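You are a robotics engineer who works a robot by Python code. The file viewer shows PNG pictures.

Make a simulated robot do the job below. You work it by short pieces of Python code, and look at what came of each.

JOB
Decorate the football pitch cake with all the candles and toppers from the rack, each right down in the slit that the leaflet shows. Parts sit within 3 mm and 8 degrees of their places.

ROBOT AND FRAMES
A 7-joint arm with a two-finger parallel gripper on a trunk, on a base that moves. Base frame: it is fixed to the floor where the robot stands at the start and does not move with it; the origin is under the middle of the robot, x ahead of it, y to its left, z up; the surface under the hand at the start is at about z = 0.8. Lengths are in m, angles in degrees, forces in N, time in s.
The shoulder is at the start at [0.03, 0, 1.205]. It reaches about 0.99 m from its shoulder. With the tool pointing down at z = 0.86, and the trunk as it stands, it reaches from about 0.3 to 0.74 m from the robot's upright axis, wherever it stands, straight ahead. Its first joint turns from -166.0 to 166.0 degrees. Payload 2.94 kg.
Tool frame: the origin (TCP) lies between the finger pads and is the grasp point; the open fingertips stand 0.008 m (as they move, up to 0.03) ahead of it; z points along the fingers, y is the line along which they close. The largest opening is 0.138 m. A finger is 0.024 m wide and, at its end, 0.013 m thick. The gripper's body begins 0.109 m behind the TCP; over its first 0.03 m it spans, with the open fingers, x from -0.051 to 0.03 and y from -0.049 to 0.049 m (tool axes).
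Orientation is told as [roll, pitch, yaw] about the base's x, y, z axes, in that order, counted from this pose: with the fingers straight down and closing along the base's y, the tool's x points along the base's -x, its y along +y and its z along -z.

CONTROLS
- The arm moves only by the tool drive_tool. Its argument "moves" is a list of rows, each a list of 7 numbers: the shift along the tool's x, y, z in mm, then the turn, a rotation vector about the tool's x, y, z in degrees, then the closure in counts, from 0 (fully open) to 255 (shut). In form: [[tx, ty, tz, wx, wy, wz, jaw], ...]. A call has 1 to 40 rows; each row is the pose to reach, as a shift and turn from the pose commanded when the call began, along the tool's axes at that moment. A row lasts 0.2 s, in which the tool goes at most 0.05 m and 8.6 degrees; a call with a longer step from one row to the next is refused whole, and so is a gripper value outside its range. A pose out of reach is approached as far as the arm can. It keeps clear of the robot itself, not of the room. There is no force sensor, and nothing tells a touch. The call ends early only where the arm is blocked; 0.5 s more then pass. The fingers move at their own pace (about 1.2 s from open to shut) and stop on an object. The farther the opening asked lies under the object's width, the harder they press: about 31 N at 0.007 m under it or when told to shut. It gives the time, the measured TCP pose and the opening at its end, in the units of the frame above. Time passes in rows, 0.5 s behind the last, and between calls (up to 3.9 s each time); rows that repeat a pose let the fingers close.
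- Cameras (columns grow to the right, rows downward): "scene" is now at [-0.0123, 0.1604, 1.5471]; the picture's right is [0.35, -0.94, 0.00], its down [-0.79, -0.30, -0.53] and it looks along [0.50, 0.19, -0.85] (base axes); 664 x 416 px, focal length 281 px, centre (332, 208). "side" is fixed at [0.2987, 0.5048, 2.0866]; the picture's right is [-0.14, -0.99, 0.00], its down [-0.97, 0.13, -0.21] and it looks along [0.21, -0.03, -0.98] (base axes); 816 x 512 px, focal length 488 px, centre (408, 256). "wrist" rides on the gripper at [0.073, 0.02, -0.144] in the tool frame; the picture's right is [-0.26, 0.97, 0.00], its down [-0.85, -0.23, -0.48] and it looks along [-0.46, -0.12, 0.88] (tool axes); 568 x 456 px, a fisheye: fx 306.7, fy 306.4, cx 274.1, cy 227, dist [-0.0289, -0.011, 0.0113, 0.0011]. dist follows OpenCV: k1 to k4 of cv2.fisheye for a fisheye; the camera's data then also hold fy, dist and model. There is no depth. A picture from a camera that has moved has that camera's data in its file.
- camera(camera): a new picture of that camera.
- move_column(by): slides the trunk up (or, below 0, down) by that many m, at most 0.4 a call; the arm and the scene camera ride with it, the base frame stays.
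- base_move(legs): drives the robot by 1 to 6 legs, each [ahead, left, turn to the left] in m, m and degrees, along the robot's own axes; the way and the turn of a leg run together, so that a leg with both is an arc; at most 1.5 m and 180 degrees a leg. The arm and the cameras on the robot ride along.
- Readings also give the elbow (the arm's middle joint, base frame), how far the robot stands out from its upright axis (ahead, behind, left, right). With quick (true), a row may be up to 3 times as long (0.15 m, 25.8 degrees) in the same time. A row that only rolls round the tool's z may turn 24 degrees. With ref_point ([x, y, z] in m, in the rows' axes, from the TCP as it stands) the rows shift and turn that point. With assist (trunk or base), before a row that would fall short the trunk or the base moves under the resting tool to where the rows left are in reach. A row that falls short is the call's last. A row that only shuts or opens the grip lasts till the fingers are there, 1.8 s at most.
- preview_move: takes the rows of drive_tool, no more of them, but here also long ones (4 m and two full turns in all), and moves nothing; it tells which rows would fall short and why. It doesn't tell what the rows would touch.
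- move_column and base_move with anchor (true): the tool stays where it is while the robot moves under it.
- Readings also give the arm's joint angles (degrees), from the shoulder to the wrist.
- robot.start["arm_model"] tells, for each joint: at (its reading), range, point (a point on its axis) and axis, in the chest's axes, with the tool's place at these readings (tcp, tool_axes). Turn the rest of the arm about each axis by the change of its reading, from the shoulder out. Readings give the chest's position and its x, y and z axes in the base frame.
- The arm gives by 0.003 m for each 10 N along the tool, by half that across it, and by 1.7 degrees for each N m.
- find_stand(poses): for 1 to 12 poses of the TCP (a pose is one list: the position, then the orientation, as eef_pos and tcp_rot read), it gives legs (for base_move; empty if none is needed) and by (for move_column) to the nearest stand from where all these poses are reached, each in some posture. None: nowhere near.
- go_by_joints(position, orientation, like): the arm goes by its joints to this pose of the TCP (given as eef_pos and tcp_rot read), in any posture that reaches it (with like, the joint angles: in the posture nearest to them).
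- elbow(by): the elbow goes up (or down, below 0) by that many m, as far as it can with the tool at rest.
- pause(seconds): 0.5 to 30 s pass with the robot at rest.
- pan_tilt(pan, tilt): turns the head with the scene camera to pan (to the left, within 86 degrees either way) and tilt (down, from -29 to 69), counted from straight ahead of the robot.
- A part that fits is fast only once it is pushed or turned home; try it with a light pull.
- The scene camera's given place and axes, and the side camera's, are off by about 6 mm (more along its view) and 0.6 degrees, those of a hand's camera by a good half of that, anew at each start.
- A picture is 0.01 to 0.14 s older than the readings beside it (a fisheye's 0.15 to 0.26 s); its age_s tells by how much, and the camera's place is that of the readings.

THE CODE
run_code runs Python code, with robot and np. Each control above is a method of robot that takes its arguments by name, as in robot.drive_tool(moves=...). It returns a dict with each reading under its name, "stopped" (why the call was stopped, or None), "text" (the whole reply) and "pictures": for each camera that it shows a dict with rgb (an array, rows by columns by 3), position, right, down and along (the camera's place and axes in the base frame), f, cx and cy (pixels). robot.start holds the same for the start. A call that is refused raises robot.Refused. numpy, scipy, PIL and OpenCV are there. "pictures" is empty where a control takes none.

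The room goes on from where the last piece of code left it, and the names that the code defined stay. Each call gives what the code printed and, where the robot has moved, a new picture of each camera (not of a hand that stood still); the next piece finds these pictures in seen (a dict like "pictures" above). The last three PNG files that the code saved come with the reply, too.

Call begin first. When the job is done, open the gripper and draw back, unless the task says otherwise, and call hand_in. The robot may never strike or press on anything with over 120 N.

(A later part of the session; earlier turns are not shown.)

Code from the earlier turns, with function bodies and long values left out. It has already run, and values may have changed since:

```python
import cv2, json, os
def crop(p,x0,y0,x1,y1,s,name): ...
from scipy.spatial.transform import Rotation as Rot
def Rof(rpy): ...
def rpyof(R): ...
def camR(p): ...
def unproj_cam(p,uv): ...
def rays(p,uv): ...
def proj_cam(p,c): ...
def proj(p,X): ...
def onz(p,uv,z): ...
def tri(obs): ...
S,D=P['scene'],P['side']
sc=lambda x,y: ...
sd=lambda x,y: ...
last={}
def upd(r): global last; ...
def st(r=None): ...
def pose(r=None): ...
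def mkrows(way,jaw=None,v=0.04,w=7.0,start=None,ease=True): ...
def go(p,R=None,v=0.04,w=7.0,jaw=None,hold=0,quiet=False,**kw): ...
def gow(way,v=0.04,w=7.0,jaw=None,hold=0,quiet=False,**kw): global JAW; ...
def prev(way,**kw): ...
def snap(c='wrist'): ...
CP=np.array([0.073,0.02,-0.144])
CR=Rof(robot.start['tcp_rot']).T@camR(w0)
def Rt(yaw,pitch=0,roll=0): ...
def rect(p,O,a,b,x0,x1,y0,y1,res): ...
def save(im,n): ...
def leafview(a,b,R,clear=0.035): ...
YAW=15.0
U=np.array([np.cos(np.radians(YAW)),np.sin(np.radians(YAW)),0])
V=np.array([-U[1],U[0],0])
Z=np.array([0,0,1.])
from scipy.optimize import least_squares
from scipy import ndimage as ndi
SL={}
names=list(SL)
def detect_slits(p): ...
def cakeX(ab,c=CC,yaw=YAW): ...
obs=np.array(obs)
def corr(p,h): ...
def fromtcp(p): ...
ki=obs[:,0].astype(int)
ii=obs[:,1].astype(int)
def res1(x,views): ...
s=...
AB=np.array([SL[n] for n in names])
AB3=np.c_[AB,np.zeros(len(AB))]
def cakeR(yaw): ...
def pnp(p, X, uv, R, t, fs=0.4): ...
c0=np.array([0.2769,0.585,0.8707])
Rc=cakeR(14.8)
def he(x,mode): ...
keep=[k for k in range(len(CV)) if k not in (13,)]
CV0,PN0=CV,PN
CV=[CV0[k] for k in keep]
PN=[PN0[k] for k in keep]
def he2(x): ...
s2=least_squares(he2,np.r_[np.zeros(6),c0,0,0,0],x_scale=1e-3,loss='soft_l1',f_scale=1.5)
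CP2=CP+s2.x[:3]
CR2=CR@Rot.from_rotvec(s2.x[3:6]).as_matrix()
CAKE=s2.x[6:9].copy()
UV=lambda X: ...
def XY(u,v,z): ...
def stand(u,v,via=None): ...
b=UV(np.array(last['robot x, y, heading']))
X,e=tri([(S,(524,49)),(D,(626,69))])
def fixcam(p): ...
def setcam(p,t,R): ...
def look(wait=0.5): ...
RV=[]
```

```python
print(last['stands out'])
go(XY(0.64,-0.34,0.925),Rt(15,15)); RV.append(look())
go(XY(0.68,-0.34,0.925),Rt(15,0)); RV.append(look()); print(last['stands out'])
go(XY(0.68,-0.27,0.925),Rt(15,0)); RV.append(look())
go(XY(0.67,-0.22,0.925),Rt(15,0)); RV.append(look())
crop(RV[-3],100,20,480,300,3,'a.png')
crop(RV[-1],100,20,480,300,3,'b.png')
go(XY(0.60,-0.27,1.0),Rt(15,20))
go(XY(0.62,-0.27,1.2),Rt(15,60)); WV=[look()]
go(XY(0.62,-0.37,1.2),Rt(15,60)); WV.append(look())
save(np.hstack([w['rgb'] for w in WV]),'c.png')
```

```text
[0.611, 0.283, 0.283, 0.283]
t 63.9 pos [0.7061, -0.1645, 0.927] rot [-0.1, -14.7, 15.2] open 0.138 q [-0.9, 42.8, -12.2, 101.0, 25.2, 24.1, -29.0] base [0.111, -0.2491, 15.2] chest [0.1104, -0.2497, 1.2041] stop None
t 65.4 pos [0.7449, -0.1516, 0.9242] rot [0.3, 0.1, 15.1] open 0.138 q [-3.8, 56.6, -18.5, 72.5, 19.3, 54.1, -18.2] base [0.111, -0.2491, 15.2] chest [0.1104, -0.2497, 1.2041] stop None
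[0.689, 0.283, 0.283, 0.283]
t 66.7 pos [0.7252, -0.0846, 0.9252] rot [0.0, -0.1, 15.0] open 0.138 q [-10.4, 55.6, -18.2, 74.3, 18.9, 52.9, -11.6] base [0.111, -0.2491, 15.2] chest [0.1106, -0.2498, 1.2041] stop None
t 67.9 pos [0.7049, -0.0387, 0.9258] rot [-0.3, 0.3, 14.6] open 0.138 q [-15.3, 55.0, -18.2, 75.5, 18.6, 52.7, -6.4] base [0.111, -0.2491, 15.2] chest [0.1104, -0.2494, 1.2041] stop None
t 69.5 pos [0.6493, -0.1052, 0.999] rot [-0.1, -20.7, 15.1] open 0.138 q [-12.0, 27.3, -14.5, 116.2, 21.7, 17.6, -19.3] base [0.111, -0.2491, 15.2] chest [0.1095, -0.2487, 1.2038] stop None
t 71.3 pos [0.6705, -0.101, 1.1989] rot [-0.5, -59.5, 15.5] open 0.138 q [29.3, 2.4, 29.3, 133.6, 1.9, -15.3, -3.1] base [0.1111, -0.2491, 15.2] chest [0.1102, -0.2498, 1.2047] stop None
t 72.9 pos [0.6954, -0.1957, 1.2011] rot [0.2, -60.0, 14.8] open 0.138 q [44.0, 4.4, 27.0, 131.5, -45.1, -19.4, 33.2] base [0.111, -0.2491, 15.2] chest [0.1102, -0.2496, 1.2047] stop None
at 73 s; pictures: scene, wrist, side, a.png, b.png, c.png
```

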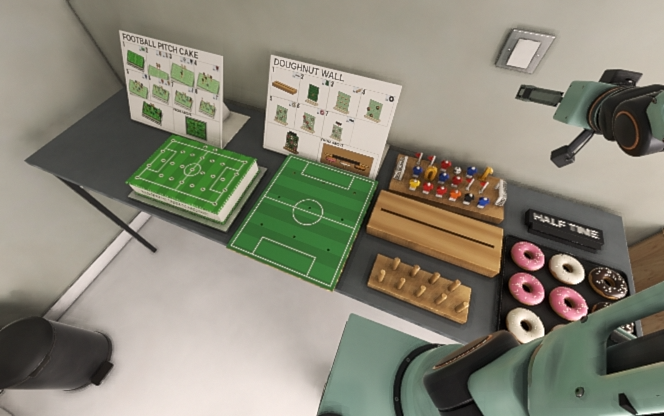

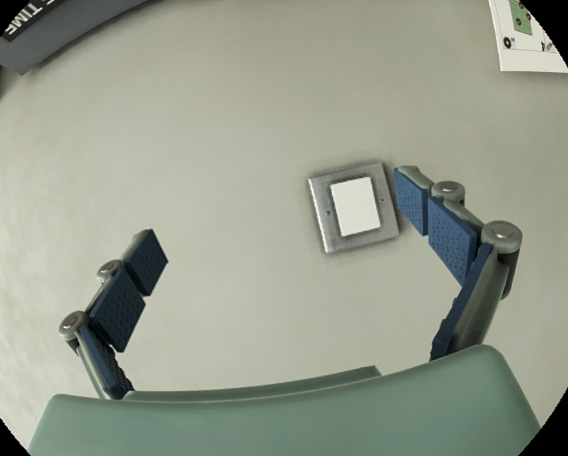

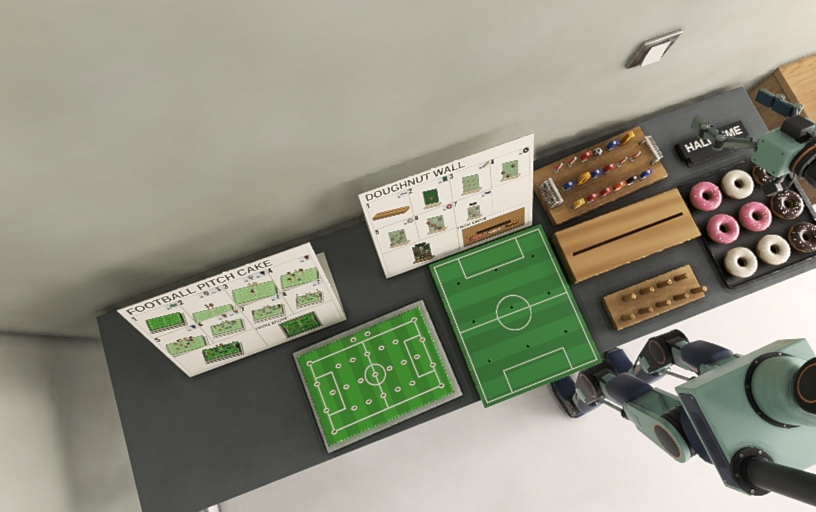

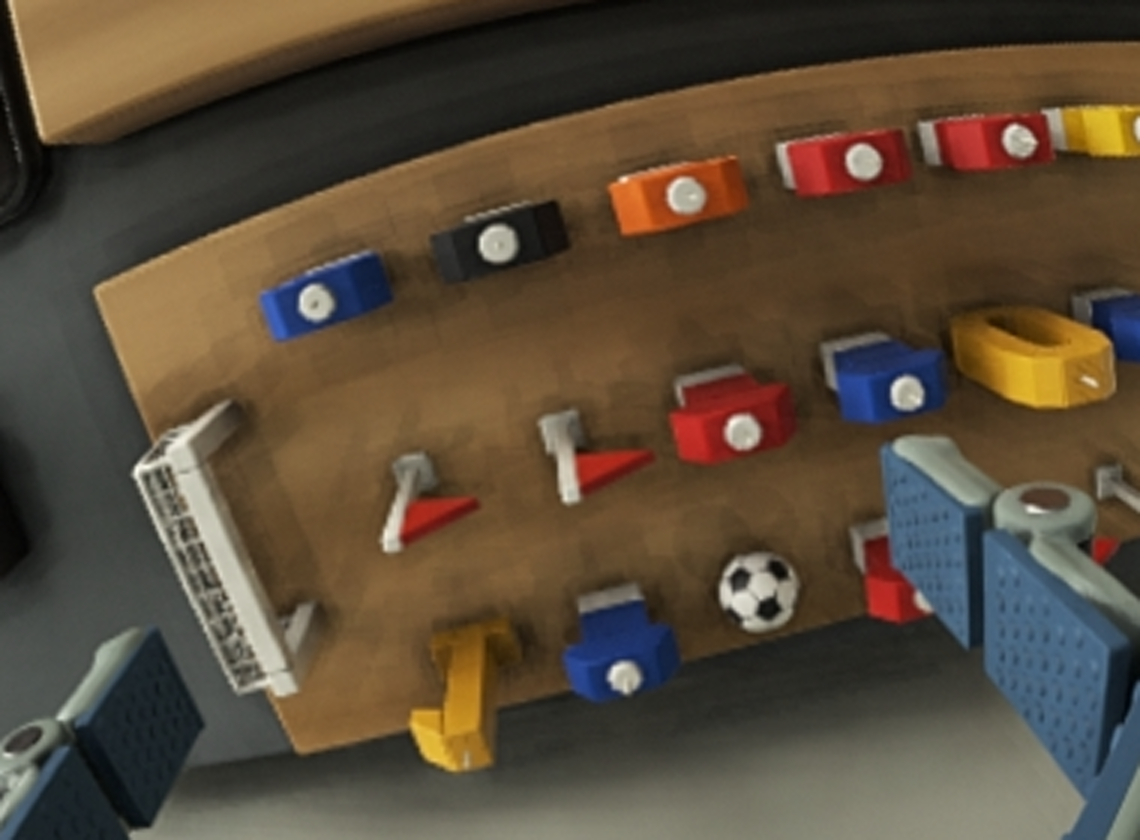

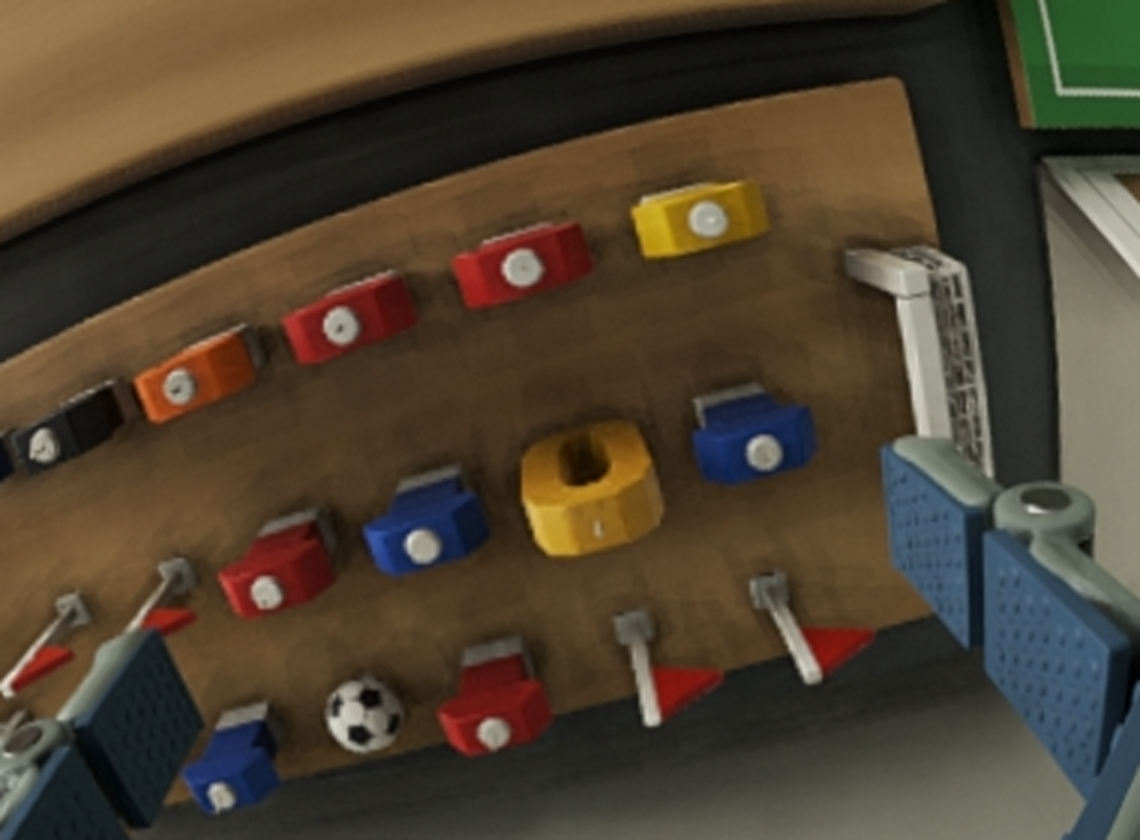

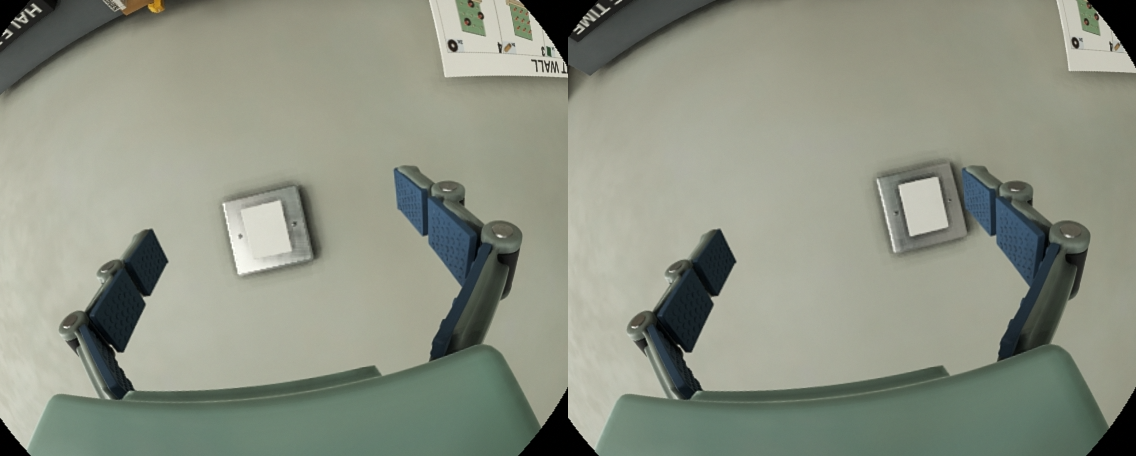

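```python
def T(obs,n=''):
    X,e=tri(obs); print(n,(np.r_[UV(X),X[2]]*1000).round(1),[list(a) for a in e] if np.abs(e).max()>1.5 else ''); return X
for a,b in [((240.5,236),(328,213.5)),((294.5,224.5),(381.5,200.5)),((241,208),(330,183)),((282,200),(370,177)),((291,251),(380,228)),((253,259),(341,236)),((445,77),(501,70.5))]:
    T([(WV[0],a),(WV[1],b)],'sw')
ca=lambda x,y:(100+(x+.5)/3-.5,20+(y+.5)/3-.5); c0_=lambda x,y:(60+(x+.5)/3-.5,60+(y+.5)/3-.5)
A,B,F0=RV[2],RV[4],RV[0]
for n,a,b,f in [('N0 yellow',None,(707,218),(1060,107)),('N1 red',(1018,139),(521,267),(884,143)),('N2 red',(863,161),(341,326),(693,188)),('N3 orange',(685,195),(179,387),(504,244)),('N4 black',(498,243),(44,446),(332,301)),('N5 blue',(316,302),None,(190,359)),
 ('M0 blue',None,(763,453),(1052,291)),('M1 zero wick',(1088,381),(598,528),(925,375)),('M2 blue',(906,393),(422,546),(743,368)),('M3 red',(742,432),(266,594),(583,410)),('M4 flag',(571,497),None,(432,484)),('M5 flag',(391,546),(9,690),(297,521)),
 ('F0 flag',None,(812,676),None),('F1 flag',None,(652,719),(921,490)),('F2 red',None,(492,734),(776,497)),('F3 ball',(758,591),(363,715),(632,461)),('F4 blue',(623,677),(221,796),(512,563)),('F5 one wick',(466,757),None,(390,638)),
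 ('rack NR',(96,291),None,(9,285)),('rack FR',(301,753),None,(310,567)),('flag M5 tip',(480,503),(73,656),(364,473)),('flag M4 tip',(654,456),(195,616),(503,432)),('flag M4 foot',(560,428),(176,573),(440,350)),
 ('goalR near top',(183,460),None,(118,478)),('goalR near foot',(228,410),None,(143,366)),('goalL near top',None,(912,282),(1203,163)),('goalL near foot',None,(852,262),(1133,92))]:
    o=[(p,cv(*x)) for p,x,cv in [(A,a,ca),(B,b,ca),(F0,f,c0_)] if x]
    if len(o)>1: T(o,n)
```

```text
sw [ 798.9 -330.7 1192.4] 
sw [ 796.7 -269.6 1192.7] 
sw [ 789.2 -321.3 1162.6] 
sw [ 792.6 -276.5 1164.8] 
sw [ 793.1 -279.2 1220.4] 
sw [ 798.6 -322.5 1219.7] 
sw [ 773.7  -50.6 1063.7] 
N0 yellow [ 619.4 -166.5  868.4] 
N1 red [ 620.9 -207.3  867.6] 
N2 red [ 622.3 -247.9  866.9] 
N3 orange [ 623.3 -288.6  867. ] 
N4 black [ 624.3 -329.3  866.7] 
N5 blue [ 625.4 -369.7  867.8] 
M0 blue [ 673.9 -165.1  868.1] 
M1 zero wick [ 676.1 -205.4  883.7] 
M2 blue [ 676.8 -246.5  866.9] 
M3 red [ 678.  -287.4  866.9] 
M4 flag [ 679.5 -328.3  877.7] 
M5 flag [ 681.  -369.2  876. ] 
F1 flag [ 730.2 -204.2  878.2] 
F2 red [ 730.3 -244.9  868.7] 
F3 ball [ 732.8 -285.9  840.5] 
F4 blue [ 733.4 -326.6  867.2] 
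F5 one wick [ 734.3 -367.4  884.8] 
rack NR [ 603.9 -438.8  826.4] 
rack FR [ 766.3 -430.2  822.9] [[np.float64(6.9), np.float64(1.4)], [np.float64(-5.7), np.float64(-0.2)]]
flag M5 tip [ 679.8 -348.8  867.2] 
flag M4 tip [ 678.7 -308.3  866.8] 
flag M4 foot [ 678.3 -328.   829.3] 
goalR near top [ 648.5 -409.4  874.2] 
goalR near foot [ 647.5 -412.3  831.2] 
goalL near top [ 642.1 -122.4  866.3] 
goalL near foot [ 640.4 -125.   833.8]
at 73 s; pictures: none, as the robot has not moved
```

```python
def so():
    t,R=pose(); x,y,h=last['robot x, y, heading']; f=np.array([np.cos(np.radians(h)),np.sin(np.radians(h)),0])
    b=np.array([x,y,0]); wr=t-R[:,2]*0.272
    print('   stands',last['stands out'][0],'beyond tcp %.4f'%(last['stands out'][0]-(t-b)@f),'beyond wrist %.4f'%(last['stands out'][0]-(wr-b)@f))
go(XY(0.56,-0.27,1.05),Rt(15,0)); so()
Rback=lambda yaw,a: Rot.from_rotvec(V*np.radians(a)).as_matrix()@Rt(yaw)
go(XY(0.56,-0.27,1.0),Rt(105),jaw=190,hold=3); so()
for j in [170,210,235,255]:
    go(XY(0.56,-0.27,1.0),Rt(105),jaw=j,hold=2); so()
go(XY(0.52,-0.27,1.0),Rback(105,10)); so()
go(XY(0.50,-0.27,1.0),Rback(105,25)); so()
go(XY(0.56,-0.27,1.0),Rback(105,-5)); so()
go(XY(0.56,-0.27,1.0),Rt(105)); so()
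Wclosed=look()
crop(Wclosed,170,100,400,400,4,'a.png')
```

```text
t 76.2 pos [0.6091, -0.1152, 1.051] rot [0.0, 0.3, 15.2] open 0.138 q [-26.3, 30.4, -34.4, 101.7, -159.5, -54.5, 163.4] base [0.111, -0.2491, 15.2] chest [0.1099, -0.25, 1.2042] stop None
   stands 0.568 beyond tcp 0.0522 beyond wrist 0.0508
t 79.5 pos [0.6132, -0.1158, 0.9991] rot [0.0, -0.2, 105.0] open 0.0351 q [-32.1, 39.2, -43.4, 103.5, -146.0, -51.3, 63.1] base [0.111, -0.2491, 15.2] chest [0.1103, -0.2498, 1.2045] stop None
   stands 0.57 beyond tcp 0.0504 beyond wrist 0.0504
t 80.4 pos [0.6098, -0.1158, 1.0017] rot [-0.1, 0.4, 105.0] open 0.046 q [-32.9, 38.7, -43.8, 104.2, -146.4, -50.8, 63.5] base [0.111, -0.2491, 15.2] chest [0.1103, -0.2499, 1.2045] stop None
   stands 0.567 beyond tcp 0.0507 beyond wrist 0.0512
t 81.0 pos [0.6119, -0.1152, 0.9991] rot [0.2, -0.3, 105.0] open 0.0241 q [-32.1, 39.1, -43.4, 103.6, -145.9, -51.2, 63.0] base [0.111, -0.2491, 15.2] chest [0.1103, -0.2498, 1.2045] stop None
   stands 0.57 beyond tcp 0.0515 beyond wrist 0.0506
t 81.7 pos [0.6085, -0.1168, 0.9998] rot [0.1, -0.3, 105.0] open 0.0108 q [-32.2, 38.8, -43.5, 104.0, -146.0, -51.1, 63.0] base [0.111, -0.2491, 15.2] chest [0.1102, -0.2498, 1.2045] stop None
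   stands 0.568 beyond tcp 0.0532 beyond wrist 0.0527
t 82.4 pos [0.6125, -0.116, 0.9991] rot [-0.1, 0.3, 105.1] open 0.0003 q [-32.7, 39.2, -43.8, 103.6, -146.2, -51.1, 63.5] base [0.111, -0.2491, 15.2] chest [0.1102, -0.2499, 1.2045] stop None
   stands 0.57 beyond tcp 0.0511 beyond wrist 0.0516
t 83.3 pos [0.5709, -0.1267, 1.0016] rot [9.5, -0.1, 104.9] open 0.0003 q [-33.6, 40.9, -46.0, 102.6, -148.6, -61.0, 64.2] base [0.111, -0.2491, 15.2] chest [0.1106, -0.2485, 1.2042] stop None
   stands 0.575 beyond tcp 0.0991 beyond wrist 0.0542
t 84.4 pos [0.5535, -0.131, 0.9977] rot [25.2, 0.0, 105.1] open 0.0003 q [-31.0, 51.0, -47.2, 91.2, -149.7, -79.7, 65.0] base [0.111, -0.2491, 15.2] chest [0.1111, -0.2482, 1.2059] stop None
   stands 0.631 beyond tcp 0.1730 beyond wrist 0.0572
t 85.7 pos [0.6101, -0.1172, 1.0001] rot [-5.0, 0.1, 104.9] open 0.0003 q [-37.7, 38.3, -49.3, 108.9, -139.1, -46.1, 57.2] base [0.111, -0.2491, 15.2] chest [0.1112, -0.2481, 1.2059] stop None
   stands 0.555 beyond tcp 0.0388 beyond wrist 0.0625
t 86.4 pos [0.6096, -0.1163, 1.001] rot [-0.1, 0.0, 104.8] open 0.0003 q [-36.5, 41.5, -49.5, 103.7, -141.2, -53.3, 59.9] base [0.111, -0.2491, 15.2] chest [0.1111, -0.2482, 1.2059] stop None
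   stands 0.569 beyond tcp 0.0530 beyond wrist 0.0535
at 87 s; pictures: scene, wrist, side, a.png
```

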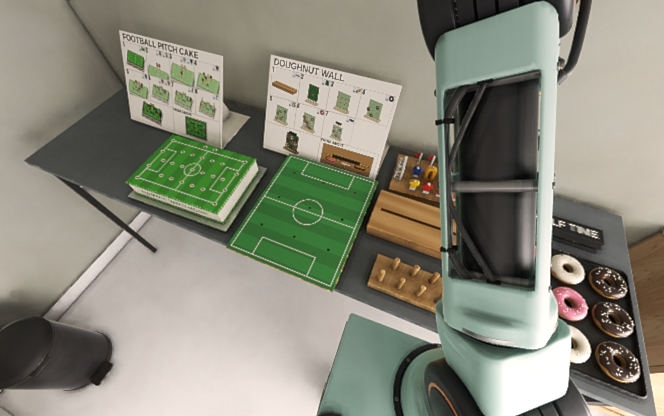

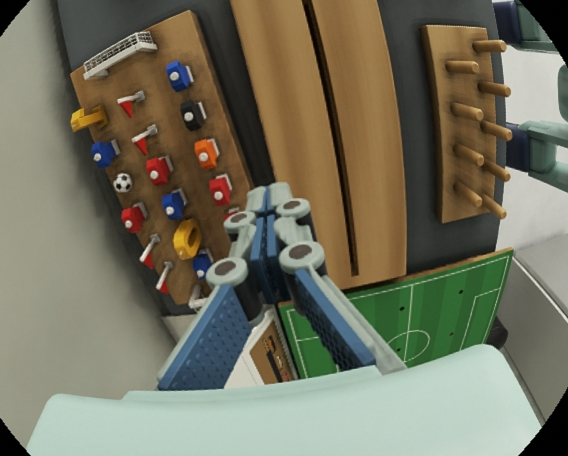

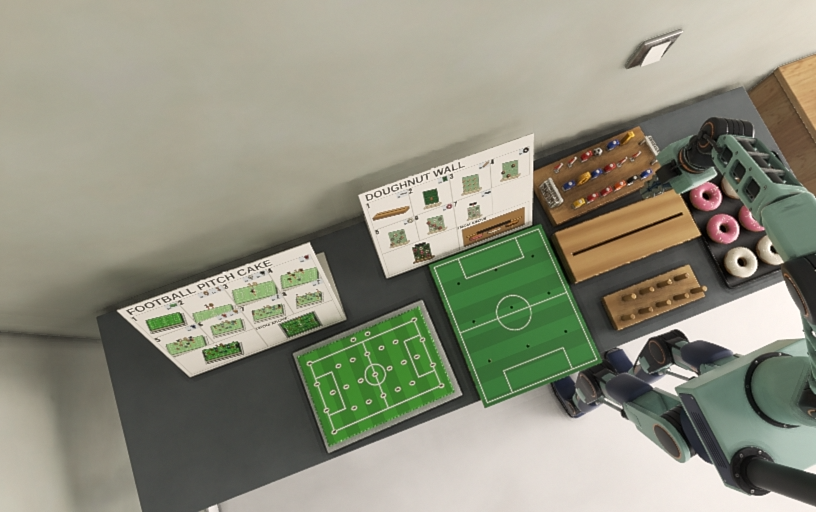

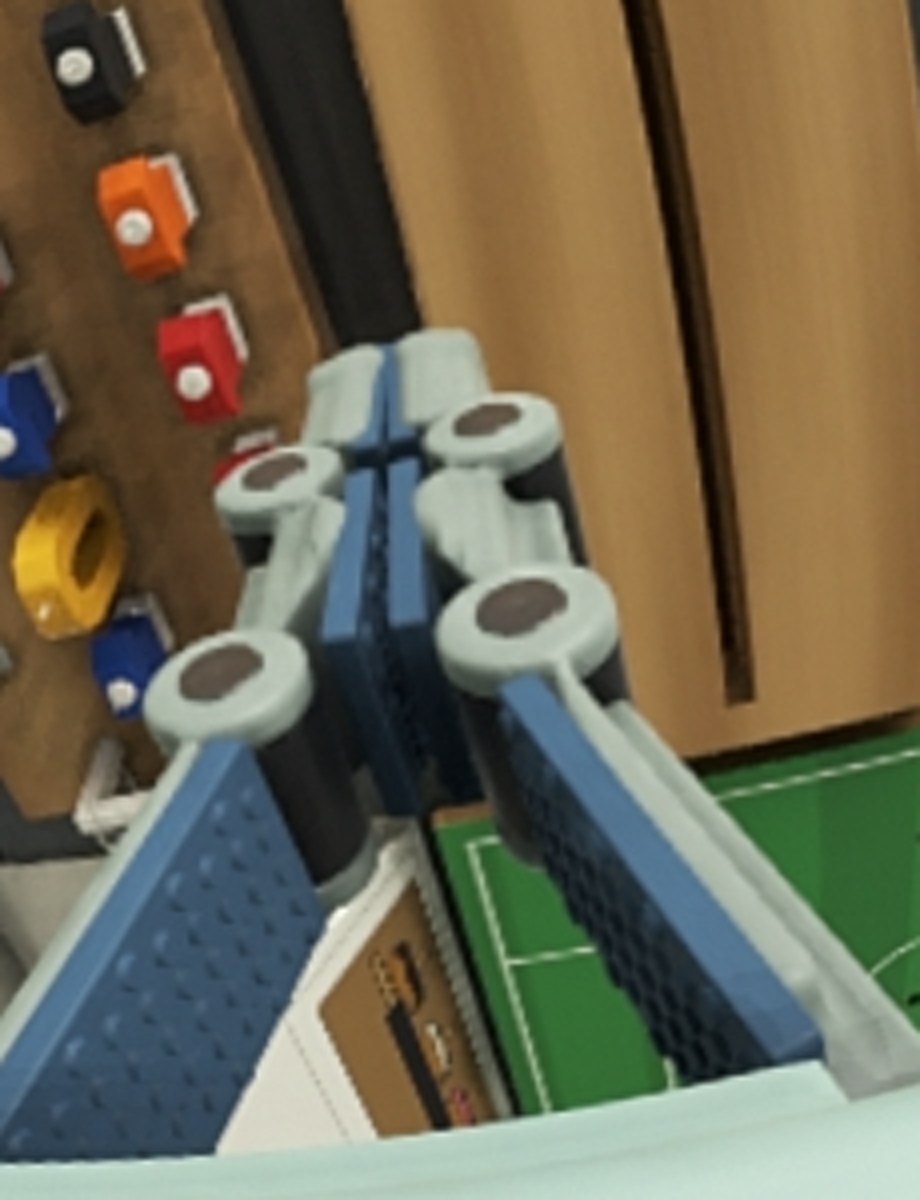

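```python
go(XY(0.48,-0.27,1.12),Rt(105))
r=upd(robot.go_by_joints(position=[float(x) for x in XY(0.48,-0.27,1.12)],orientation=[0,0,105],like=[0,10,0,115,0,55,-90])); st()
go(XY(0.60,-0.27,0.98),Rback(105,6),hold=2); so(); print(last['elbow'],UV(np.array(last['elbow'])))
go(XY(0.60,-0.27,0.98),Rback(105,10),hold=2); so()
go(XY(0.60,-0.27,0.98),Rback(105,3),hold=2); so()
go(XY(0.60,-0.27,0.98),Rback(105,-3),hold=2); so()
```

```text
t 88.1 pos [0.5353, -0.1361, 1.1189] rot [-0.4, 0.0, 105.0] open 0.0003 q [-61.8, 27.5, -76.9, 113.0, -149.7, -63.4, 62.2] base [0.111, -0.2491, 15.2] chest [0.1095, -0.2497, 1.2039] stop None
t 96.8 pos [0.534, -0.136, 1.1206] rot [0.0, 0.1, 105.3] open 0.0003 q [-1.6, 10.0, -2.0, 112.7, 0.4, 57.4, -90.8] base [0.111, -0.2491, 15.2] chest [0.1093, -0.2496, 1.2039] stop None
t 98.5 pos [0.6489, -0.1069, 0.9788] rot [6.2, -0.3, 104.7] open 0.0003 q [0.9, 42.0, 0.7, 88.1, -0.3, 56.1, -89.8] base [0.111, -0.2491, 15.2] chest [0.1096, -0.2496, 1.2043] stop None
   stands 0.627 beyond tcp 0.0706 beyond wrist 0.0413
[0.3976, -0.1716, 1.4473] [ 0.3396 -0.2687]
t 99.2 pos [0.648, -0.1054, 0.9813] rot [9.6, 0.2, 105.2] open 0.0003 q [0.5, 44.5, 0.6, 83.4, -0.7, 61.8, -89.6] base [0.111, -0.2491, 15.2] chest [0.109, -0.2498, 1.2043] stop None
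   stands 0.645 beyond tcp 0.0891 beyond wrist 0.0437
t 100.1 pos [0.6511, -0.1055, 0.9801] rot [3.5, 0.2, 104.9] open 0.0003 q [0.6, 40.4, 0.7, 90.8, -0.8, 52.1, -89.3] base [0.1111, -0.2491, 15.2] chest [0.1091, -0.2498, 1.2043] stop None
   stands 0.617 beyond tcp 0.0582 beyond wrist 0.0416
t 100.9 pos [0.6484, -0.1047, 0.9787] rot [-3.3, -0.5, 104.9] open 0.0003 q [1.3, 36.4, 1.2, 98.7, -0.4, 41.7, -89.9] base [0.1111, -0.2491, 15.2] chest [0.1091, -0.2498, 1.2043] stop None
   stands 0.599 beyond tcp 0.0426 beyond wrist 0.0583
at 101 s; pictures: scene, wrist, side
```

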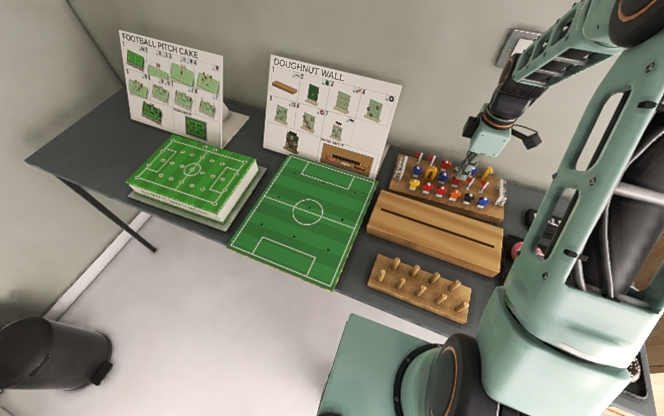

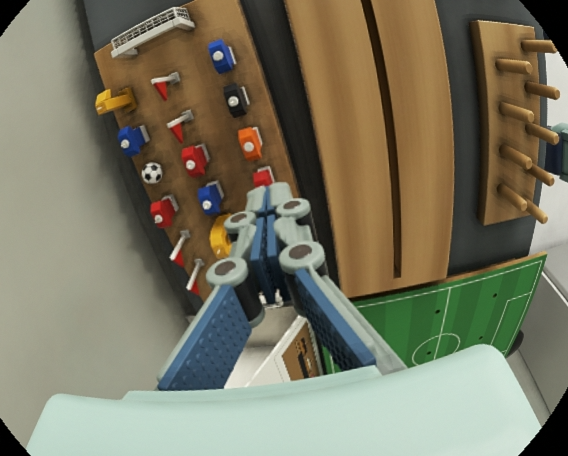

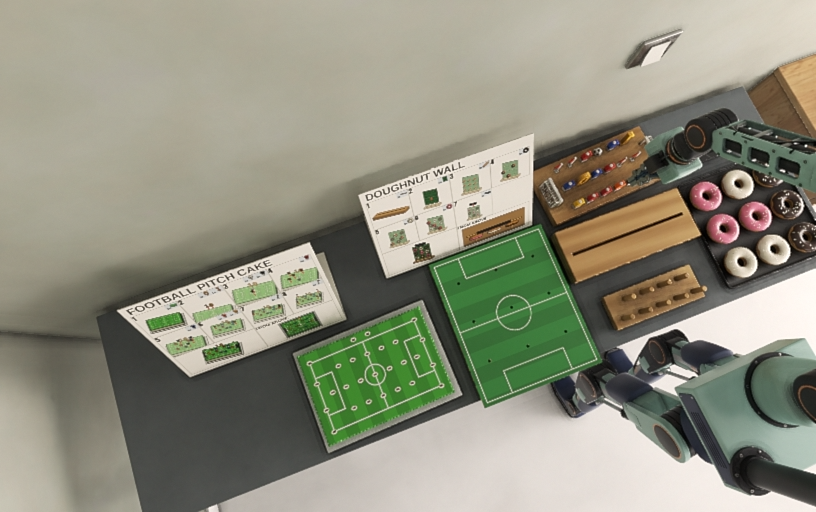

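```python
def toolcam(p): return setcam(p,np.zeros(3),np.eye(3))
def zoom(p,c,half,s,pts=(),lines=(),gain=1.0,grid=False):
    if np.isscalar(half): half=(half,half)
    x0,y0=int(round(c[0]-half[0])),int(round(c[1]-half[1]))
    M=np.array([[s,0,-(x0-.5)*s-.5],[0,s,-(y0-.5)*s-.5]],float)
    im=cv2.warpAffine(p['rgb'],M,(int(2*half[0]*s),int(2*half[1]*s)),flags=cv2.INTER_CUBIC)
    if gain!=1: im=(255*np.clip(im/255.*gain,0,1)**0.85).astype(np.uint8)
    f=lambda uv:np.atleast_2d(uv)@M[:,:2].T+M[:,2]
    for L,col in lines: cv2.polylines(im,[np.round(f(L)*16).astype(np.int32)],False,col,1,cv2.LINE_AA,4)
    for Pp,col in pts:
        for q in f(Pp): cv2.circle(im,tuple(np.round(q*16).astype(int)),40,col,1,cv2.LINE_AA,4)
    if grid:
        for x in range((x0//10+1)*10,x0+2*int(half[0]),10):
            X=int(f([x,0])[0,0]); cv2.line(im,(X,0),(X,8),(255,255,0),1); cv2.putText(im,str(x),(X-12,20),0,0.4,(255,255,0),1)
        for y in range((y0//10+1)*10,y0+2*int(half[1]),10):
            Y=int(f([0,y])[0,1]); cv2.line(im,(0,Y),(8,Y),(255,255,0),1); cv2.putText(im,str(y),(10,Y+4),0,0.4,(255,255,0),1)
    return im
go(XY(0.45,-0.27,1.0),Rt(105),hold=1)
FV={}
for j in [255,235,200,0]:
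    go(pose()[0],Rt(105),jaw=j,hold=6,quiet=True); FV[j]=look(); print(j,last['opening'])
def padlines(p,op,zt):
    q=toolcam(p); L=[]
    for sg in (-1,1):
        L.append((proj(q,[[.012,sg*op/2,zt-.03],[.012,sg*op/2,zt],[-.012,sg*op/2,zt],[-.012,sg*op/2,zt-.03]]),(255,0,0)))
    return L
a=np.hstack([zoom(FV[j],(268,220),(35,50),7,lines=padlines(FV[j],FV[j]['open'],0.03),grid=True) for j in [255,235,200]])
save(a,'a.png')
save(np.hstack([zoom(FV[0],c,(45,50),7,lines=padlines(FV[0],FV[0]['open'],0.008),grid=True) for c in [(145,260),(410,200)]]),'b.png')
```

```text
t 102.2 pos [0.5067, -0.1453, 1.001] rot [0.1, 0.3, 105.0] open 0.0003 q [2.1, 18.2, 1.8, 125.7, -1.3, 36.1, -89.0] base [0.1111, -0.2491, 15.2] chest [0.1096, -0.2496, 1.2043] stop None
255 0.0003
235 0.0109
200 0.0302
0 0.1378
at 110 s; pictures: scene, wrist, side, a.png, b.png
```

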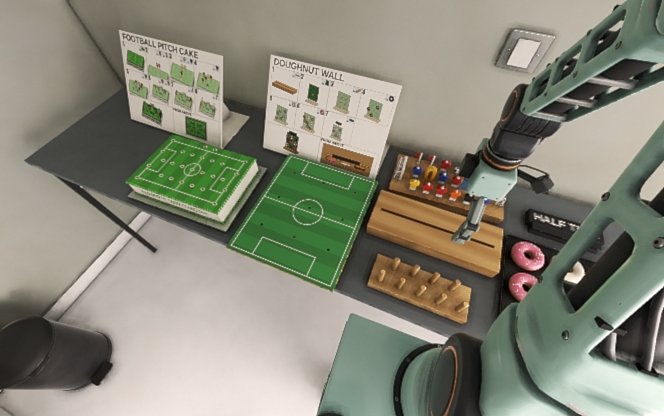

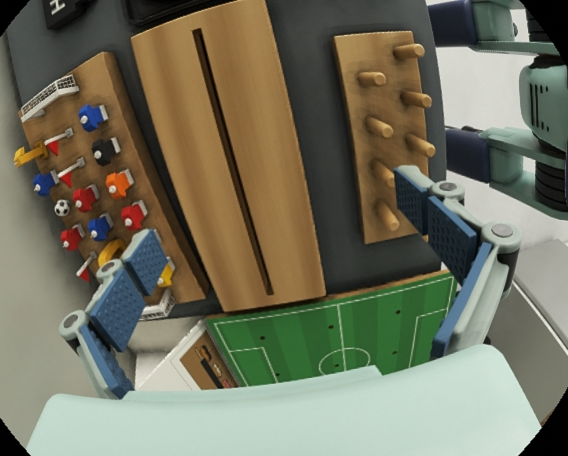

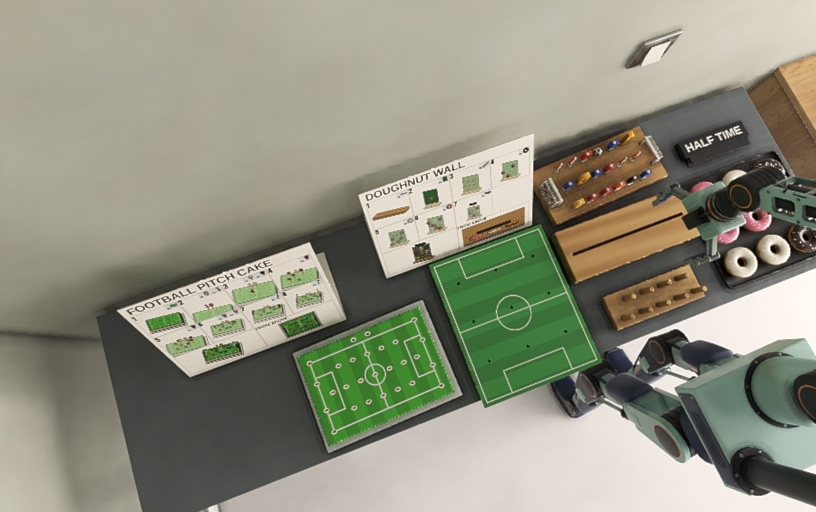

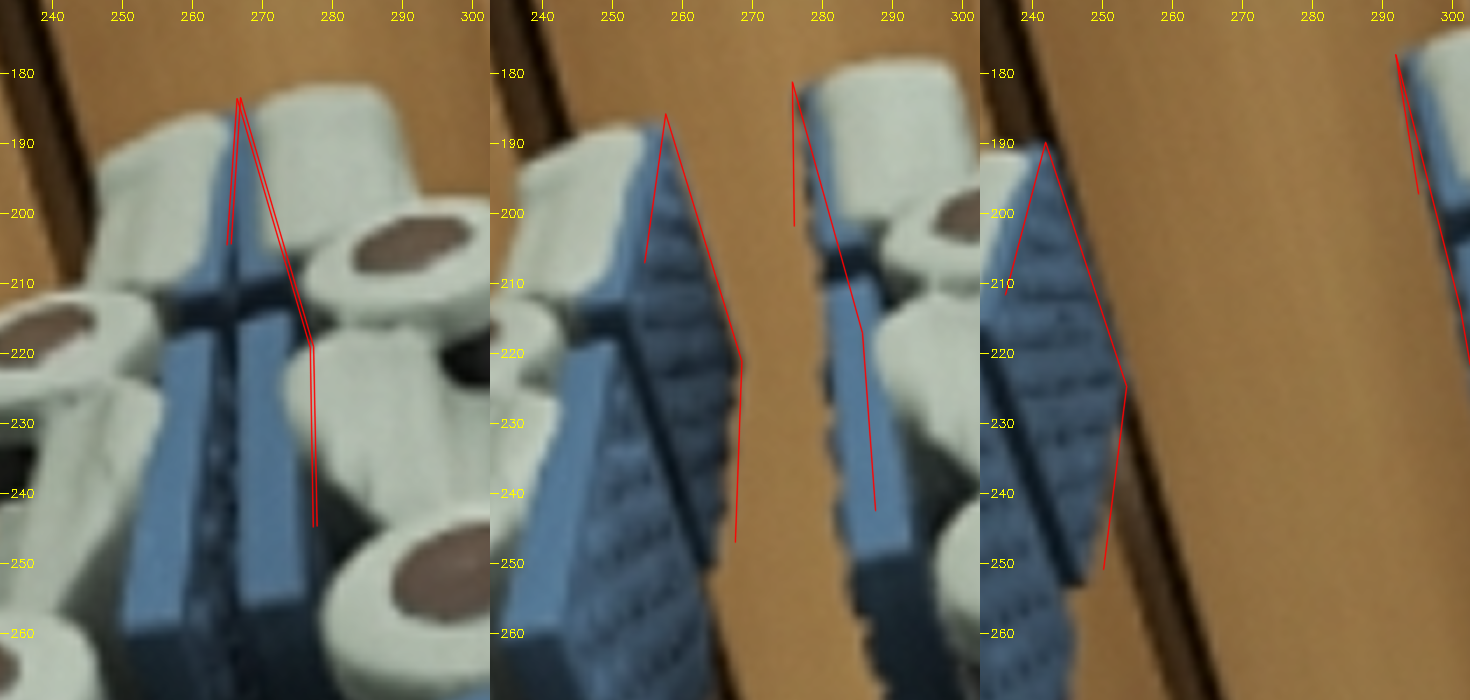

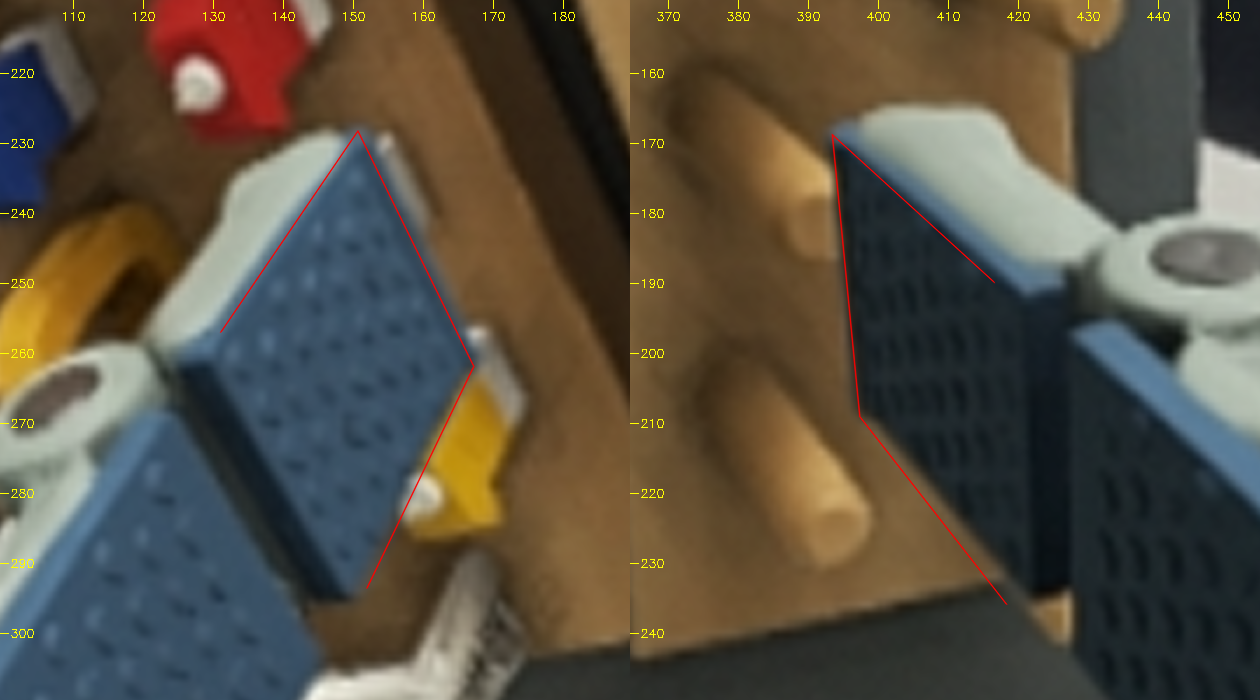

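```python
RYAW=16.7
for u,v,z in [(0.64,-0.27,0.95),(0.66,-0.20,0.94),(0.66,-0.33,0.94)]:
    go(XY(u,v,z),Rt(RYAW+90),jaw=90,hold=1); RV.append(look())
RK0=XY(0.6772,-0.267,0.826)
def rk(row,col,z=0): return np.array([(col-2.5)*0.041,{'N':-1,'M':0,'F':1}[row]*0.055,z])
shirts={'N0':'yellow','N1':'red','N2':'red','N3':'orange','N4':'black','N5':'blue','M0':'blue','M2':'blue','M3':'red','F2':'red','F4':'blue'}
def rackW(X,o=None,yaw=None): return (RK0 if o is None else o)+np.atleast_2d(X)@cakeR(RYAW if yaw is None else yaw).T
def find_disc(p,uv,rpx):
    im=p['rgb'].astype(float); h=int(rpx*2.2+3); x0,y0=int(round(uv[0]))-h,int(round(uv[1]))-h
    if x0<0 or y0<0 or x0+2*h+1>568 or y0+2*h+1>456: return None
    w=im[y0:y0+2*h+1,x0:x0+2*h+1]; mn=w.min(2); mx=w.max(2)
    yy,xx=np.mgrid[:2*h+1,:2*h+1]; rr=np.hypot(xx+x0-uv[0],yy+y0-uv[1])
    hi=np.percentile(mn[rr<rpx*1.6],90)
    m=(mn>0.5*hi)&(mx-mn<0.33*mx)
    m=ndi.binary_opening(ndi.binary_fill_holes(m),structure=cv2.getStructuringElement(cv2.MORPH_ELLIPSE,(5,5)))
    lab,n=ndi.label(m)
    best=None
    for i in range(1,n+1):
        mm=lab==i; A=mm.sum(); cy,cx=ndi.center_of_mass(mm)
        if not 0.65<A/(np.pi*rpx**2)<1.75: continue
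        d=np.hypot(cx+x0-uv[0],cy+y0-uv[1])
        ev=np.linalg.eigvalsh(np.cov(np.array(np.nonzero(mm))))
        if d<rpx*1.3 and ev[1]/ev[0]<1.9 and (best is None or d<best[0]):
            reg=ndi.binary_dilation(mm); core=ndi.binary_erosion(mm)
            lo=np.percentile(mn[ndi.binary_dilation(reg)&~reg],30)
            ww=np.clip((mn-lo)/(0.8*hi-lo),0,1)*reg; ww[core]=1
            cy,cx=ndi.center_of_mass(ww); best=(d,cx+x0,cy+y0,A/(np.pi*rpx**2))
    return best and best[1:]
def disc_obs(p,Xs):
    out={}
    for n,X in Xs.items():
        uv=proj(p,X)[0]; rpx=0.0036*p['f']/np.linalg.norm(X-p['position'])
        f=find_disc(p,uv,rpx)
        if f: out[n]=f
    return out
Xs={n:rackW(rk(n[0],int(n[1]),0.040))[0] for n in shirts}
RO=[disc_obs(p,Xs) for p in RV]
for o in RO: print({n:round(f[2],2) for n,f in o.items()})
save(np.hstack([zoom(RV[k],(250,160),(120,160),3,pts=[(np.array([f[:2] for f in RO[k].values()]),(0,255,0))]) for k in (5,6)]),'a.png')
```

```text
t 111.8 pos [0.6884, -0.0933, 0.9499] rot [0.0, -0.3, 106.9] open 0.0889 q [1.2, 46.3, 1.3, 85.5, -0.8, 48.2, -91.5] base [0.111, -0.2491, 15.2] chest [0.1094, -0.2497, 1.2044] stop None
t 113.1 pos [0.6894, -0.0229, 0.9382] rot [0.1, 0.4, 106.3] open 0.0889 q [-6.0, 50.8, 1.1, 78.6, -1.5, 50.9, -83.6] base [0.111, -0.2491, 15.2] chest [0.1091, -0.25, 1.2044] stop None
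t 114.8 pos [0.7232, -0.1478, 0.9407] rot [0.0, -0.2, 106.9] open 0.0889 q [7.1, 50.4, 1.4, 78.9, -1.1, 50.7, -97.3] base [0.111, -0.2491, 15.2] chest [0.1091, -0.2496, 1.2044] stop None
{'N0': np.float64(1.01), 'N1': np.float64(1.13), 'N2': np.float64(1.1), 'N3': np.float64(0.95), 'N4': np.float64(1.09), 'N5': np.float64(1.07), 'M0': np.float64(1.05), 'M2': np.float64(1.1), 'M3': np.float64(0.97), 'F2': np.float64(0.97)}
{'N0': np.float64(0.96), 'N1': np.float64(1.12), 'N2': np.float64(1.21), 'N3': np.float64(1.07), 'N4': np.float64(1.22), 'N5': np.float64(1.26), 'M0': np.float64(1.08), 'M3': np.float64(1.04), 'F2': np.float64(0.95), 'F4': np.float64(1.09)}
{'N0': np.float64(0.94), 'N1': np.float64(1.16), 'N2': np.float64(1.23), 'N3': np.float64(1.13), 'N4': np.float64(1.25), 'N5': np.float64(1.22), 'M0': np.float64(1.17), 'M2': np.float64(1.37), 'M3': np.float64(1.21), 'F4': np.float64(1.25)}
{'N0': np.float64(1.01), 'N1': np.float64(1.25), 'N2': np.float64(1.18), 'N3': np.float64(0.96), 'N4': np.float64(1.17), 'N5': np.float64(1.15), 'M0': np.float64(1.33), 'M2': np.float64(1.3), 'M3': np.float64(1.07), 'F2': np.float64(1.13), 'F4': np.float64(1.26)}
{'N0': np.float64(1.09), 'N1': np.float64(1.18), 'N2': np.float64(1.08), 'N3': np.float64(0.81), 'N4': np.float64(1.05), 'N5': np.float64(1.1), 'M0': np.float64(1.35), 'M2': np.float64(1.3), 'M3': np.float64(1.07), 'F2': np.float64(1.08), 'F4': np.float64(1.13)}
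{'N0': np.float64(0.85), 'N1': np.float64(1.13), 'N2': np.float64(1.18), 'N3': np.float64(1.04), 'N4': np.float64(1.39), 'N5': np.float64(1.3), 'M0': np.float64(1.22), 'M2': np.float64(1.26), 'M3': np.float64(1.17), 'F4': np.float64(1.31)}
{'N0': np.float64(0.92), 'N1': np.float64(1.23), 'N2': np.float64(1.14), 'N3': np.float64(1.04), 'M0': np.float64(1.37), 'M2': np.float64(1.32), 'M3': np.float64(1.17), 'F2': np.float64(1.19), 'F4': np.float64(1.16)}
{'N0': np.float64(0.69), 'N1': np.float64(0.89), 'N2': np.float64(1.17), 'N3': np.float64(0.88), 'N4': np.float64(1.23), 'N5': np.float64(1.39), 'M0': np.float64(1.17), 'M2': np.float64(1.25), 'M3': np.float64(1.11), 'F2': np.float64(1.05)}
at 115 s; pictures: scene, wrist, side, a.png
```

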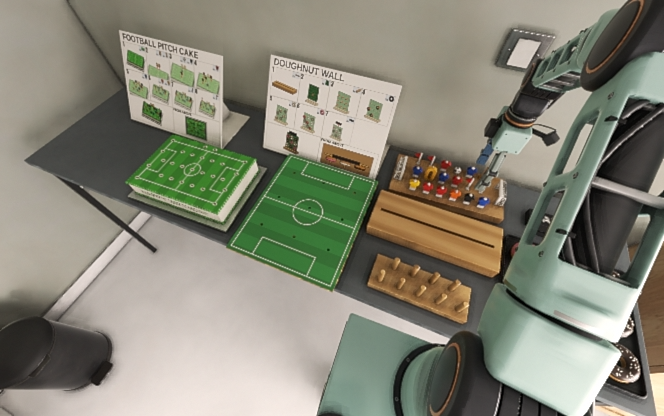

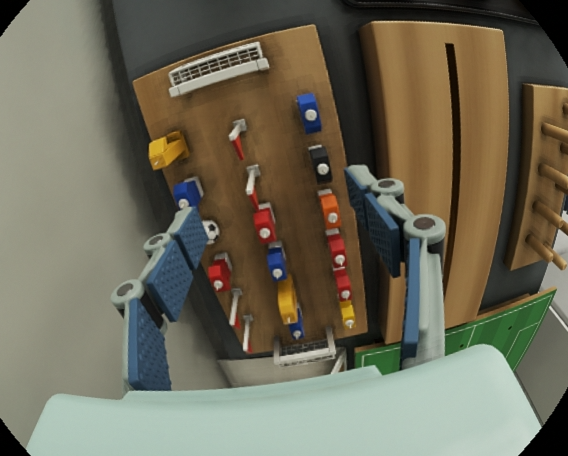

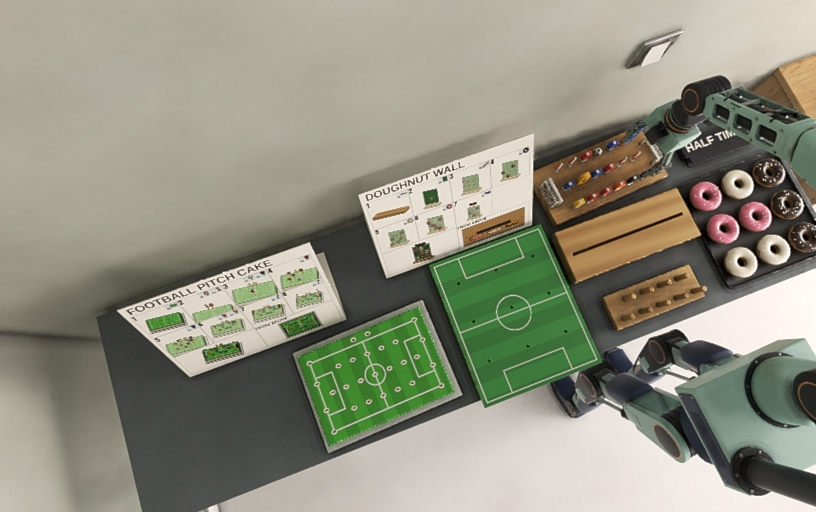

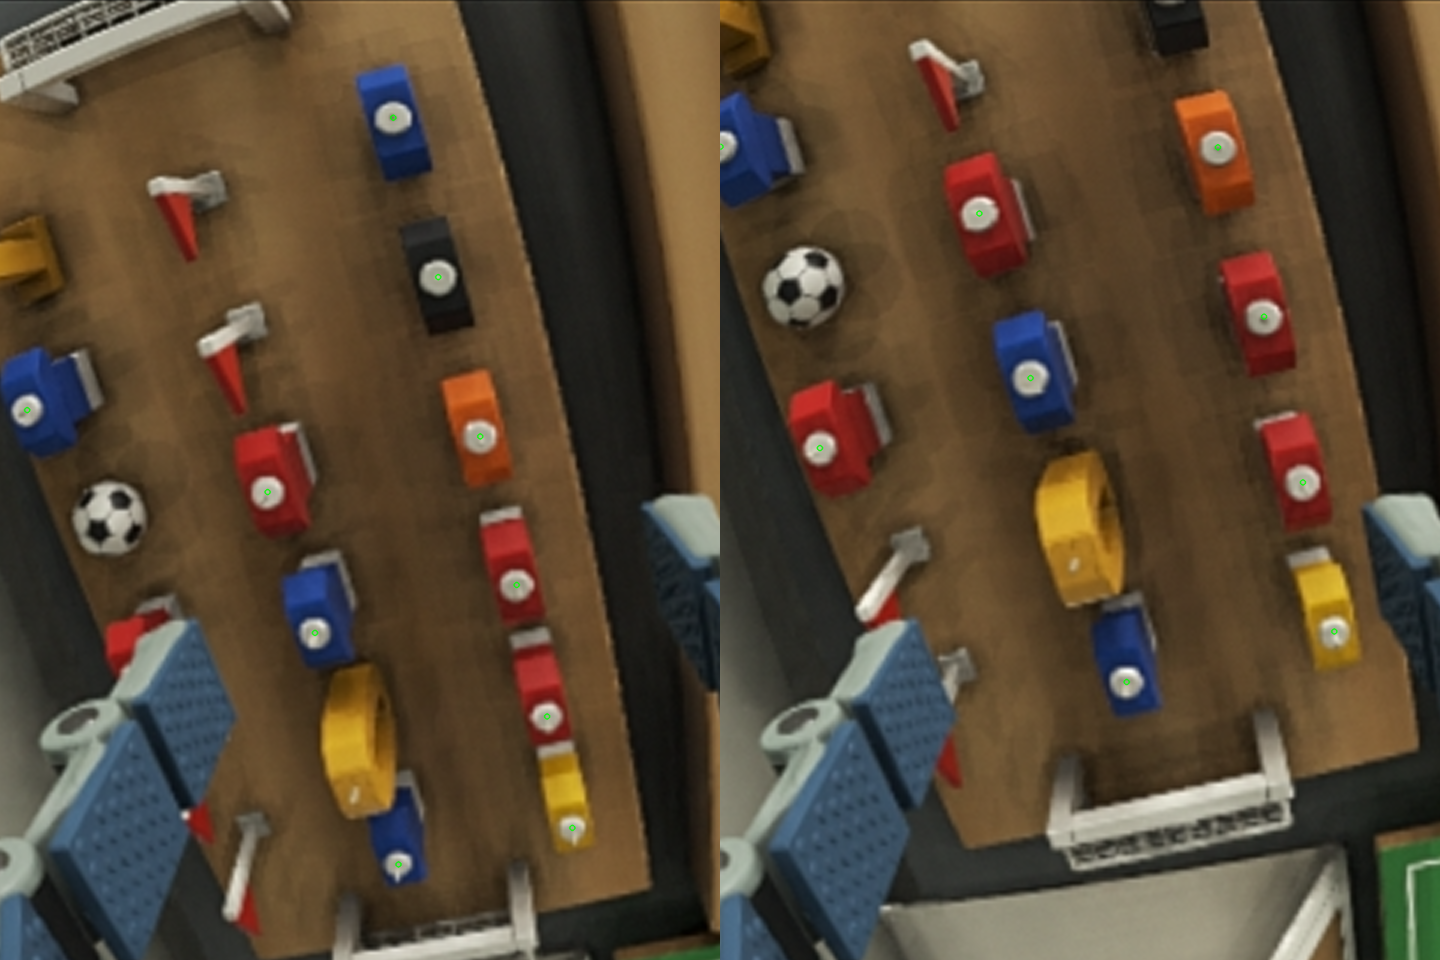

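```python
sn=list(shirts)
def dpose(p,d):
    t,R=p['tool']; return setcam(p,t+d[:3],Rot.from_rotvec(d[3:]).as_matrix()@R)
SIG=np.r_[[0.0006]*3,[np.radians(0.13)]*3]
def rb(x):
    X=x[:33].reshape(-1,3); out=[]
    for k,(p,o) in enumerate(zip(RV,RO)):
        d=x[33+6*k:39+6*k]; q=dpose(p,d)
        idx=[sn.index(n) for n in o]
        out+= [((proj(q,X[idx])-np.array([f[:2] for f in o.values()]))/0.25).ravel(), d/SIG]
    return np.concatenate(out)
s=least_squares(rb,np.r_[np.array([Xs[n] for n in sn]).ravel(),np.zeros(6*len(RV))],x_scale=1e-3,loss='soft_l1')
X=s.x[:33].reshape(-1,3); print('rms',np.sqrt((s.fun**2).mean()))
RVf=[dpose(p,s.x[33+6*k:39+6*k]) for k,p in enumerate(RV)]
print((s.x[33:].reshape(-1,6)/SIG).round(1))
G=np.array([[int(n[1])-2.5,{'N':-1,'M':0,'F':1}[n[0]]] for n in sn])
def gf(y): return (y[:2]+(G*y[3:5])@cakeR(y[2])[:2,:2].T-X[:,:2]).ravel()
g=least_squares(gf,[*RK0[:2],16.7,.041,.055]); print(g.x,UV(g.x),(g.fun.reshape(-1,2)*1000).round(2).T,X[:,2])
RK0=np.r_[g.x[:2],0.826]; RYAW=g.x[2]; RDX,RDY=g.x[3:5]
def rk(row,col,z=0): return np.array([(col-2.5)*RDX,{'N':-1,'M':0,'F':1}[row]*RDY,z])
DISC={n:X[i] for i,n in enumerate(sn)}
ra,rb_=cakeR(RYAW)[:,0],cakeR(RYAW)[:,1]
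def gridim(im,x0,y1,res,step=0.005):
    im=im.copy(); H,W=im.shape[:2]
    for x in np.arange(np.ceil(x0/step)*step,x0+W*res,step):
        X=int(round((x-x0)/res)); im[:,X:X+1]=(im[:,X:X+1]*0.75+63).astype(np.uint8)
        if round(x*1000)%10==0: cv2.putText(im,'%d'%round(x*1000),(X+1,12),0,0.4,(255,255,0),1)
    for y in np.arange(np.floor(y1/step)*step,y1-H*res,-step):
        Y=int(round((y1-y)/res)); im[Y:Y+1]=(im[Y:Y+1]*0.75+63).astype(np.uint8)
        if round(y*1000)%10==0: cv2.putText(im,'%d'%round(y*1000),(1,Y-1),0,0.4,(255,255,0),1)
    return im
def face(p,O,a,b,x0,x1,y0,y1,res=0.0001): return gridim(rect(p,O,a,b,x0,x1,y0,y1,res),x0,y1,res)
ims=[face(RVf[0],rackW(rk(r_,c))[0]-rb_*th,ra,Z,-.022,.022,-.008,.066,0.00013) for r_,c,th in [('N',2,.0055),('M',1,.006),('M',4,.0016),('F',5,.006)]]
save(np.hstack(ims),'a.png')
ims=[face(RVf[k],rackW(rk(r_,c))[0]+Z*z,ra,rb_,-.022,.022,-.015,.015,0.00013) for k,r_,c,z in [(2,'N',3,.036),(4,'M',1,.052),(2,'M',4,.05),(2,'F',3,.014)]]
save(np.hstack(ims),'b.png')
```

```text
rms 0.38566071978306155
[[-1.   0.1 -1.   0.   0.4  0.7]
 [ 0.2  0.6 -0.2 -0.2 -0.2  0.2]
 [-0.1  1.   0.8 -0.4 -0.3  0. ]
 [ 0.7  0.1  0.3  0.4 -0.   0.2]
 [ 0.7 -0.1  0.2  0.4 -0.4 -0.4]
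 [-0.2 -1.7  0.  -0.4  0.3 -0.1]
 [-0.2 -0.9  0.4  0.1  0.2 -0.6]
 [-0.2  0.2 -0.7 -0.3  0.1 -0.2]]
[ 0.7234 -0.0822 16.4854  0.0409  0.0547] [ 0.6775 -0.2666] [[-0.02 -0.01 -0.02  0.01  0.03 -0.02  0.04 -0.07  0.02 -0.12  0.16]
 [ 0.05  0.01  0.05  0.04  0.04 -0.03 -0.1  -0.04  0.04 -0.05 -0.02]] [0.8664 0.8665 0.8664 0.8665 0.8666 0.8667 0.8664 0.8663 0.8666 0.8665 0.8669]
at 115 s; pictures: a.png, b.png
```

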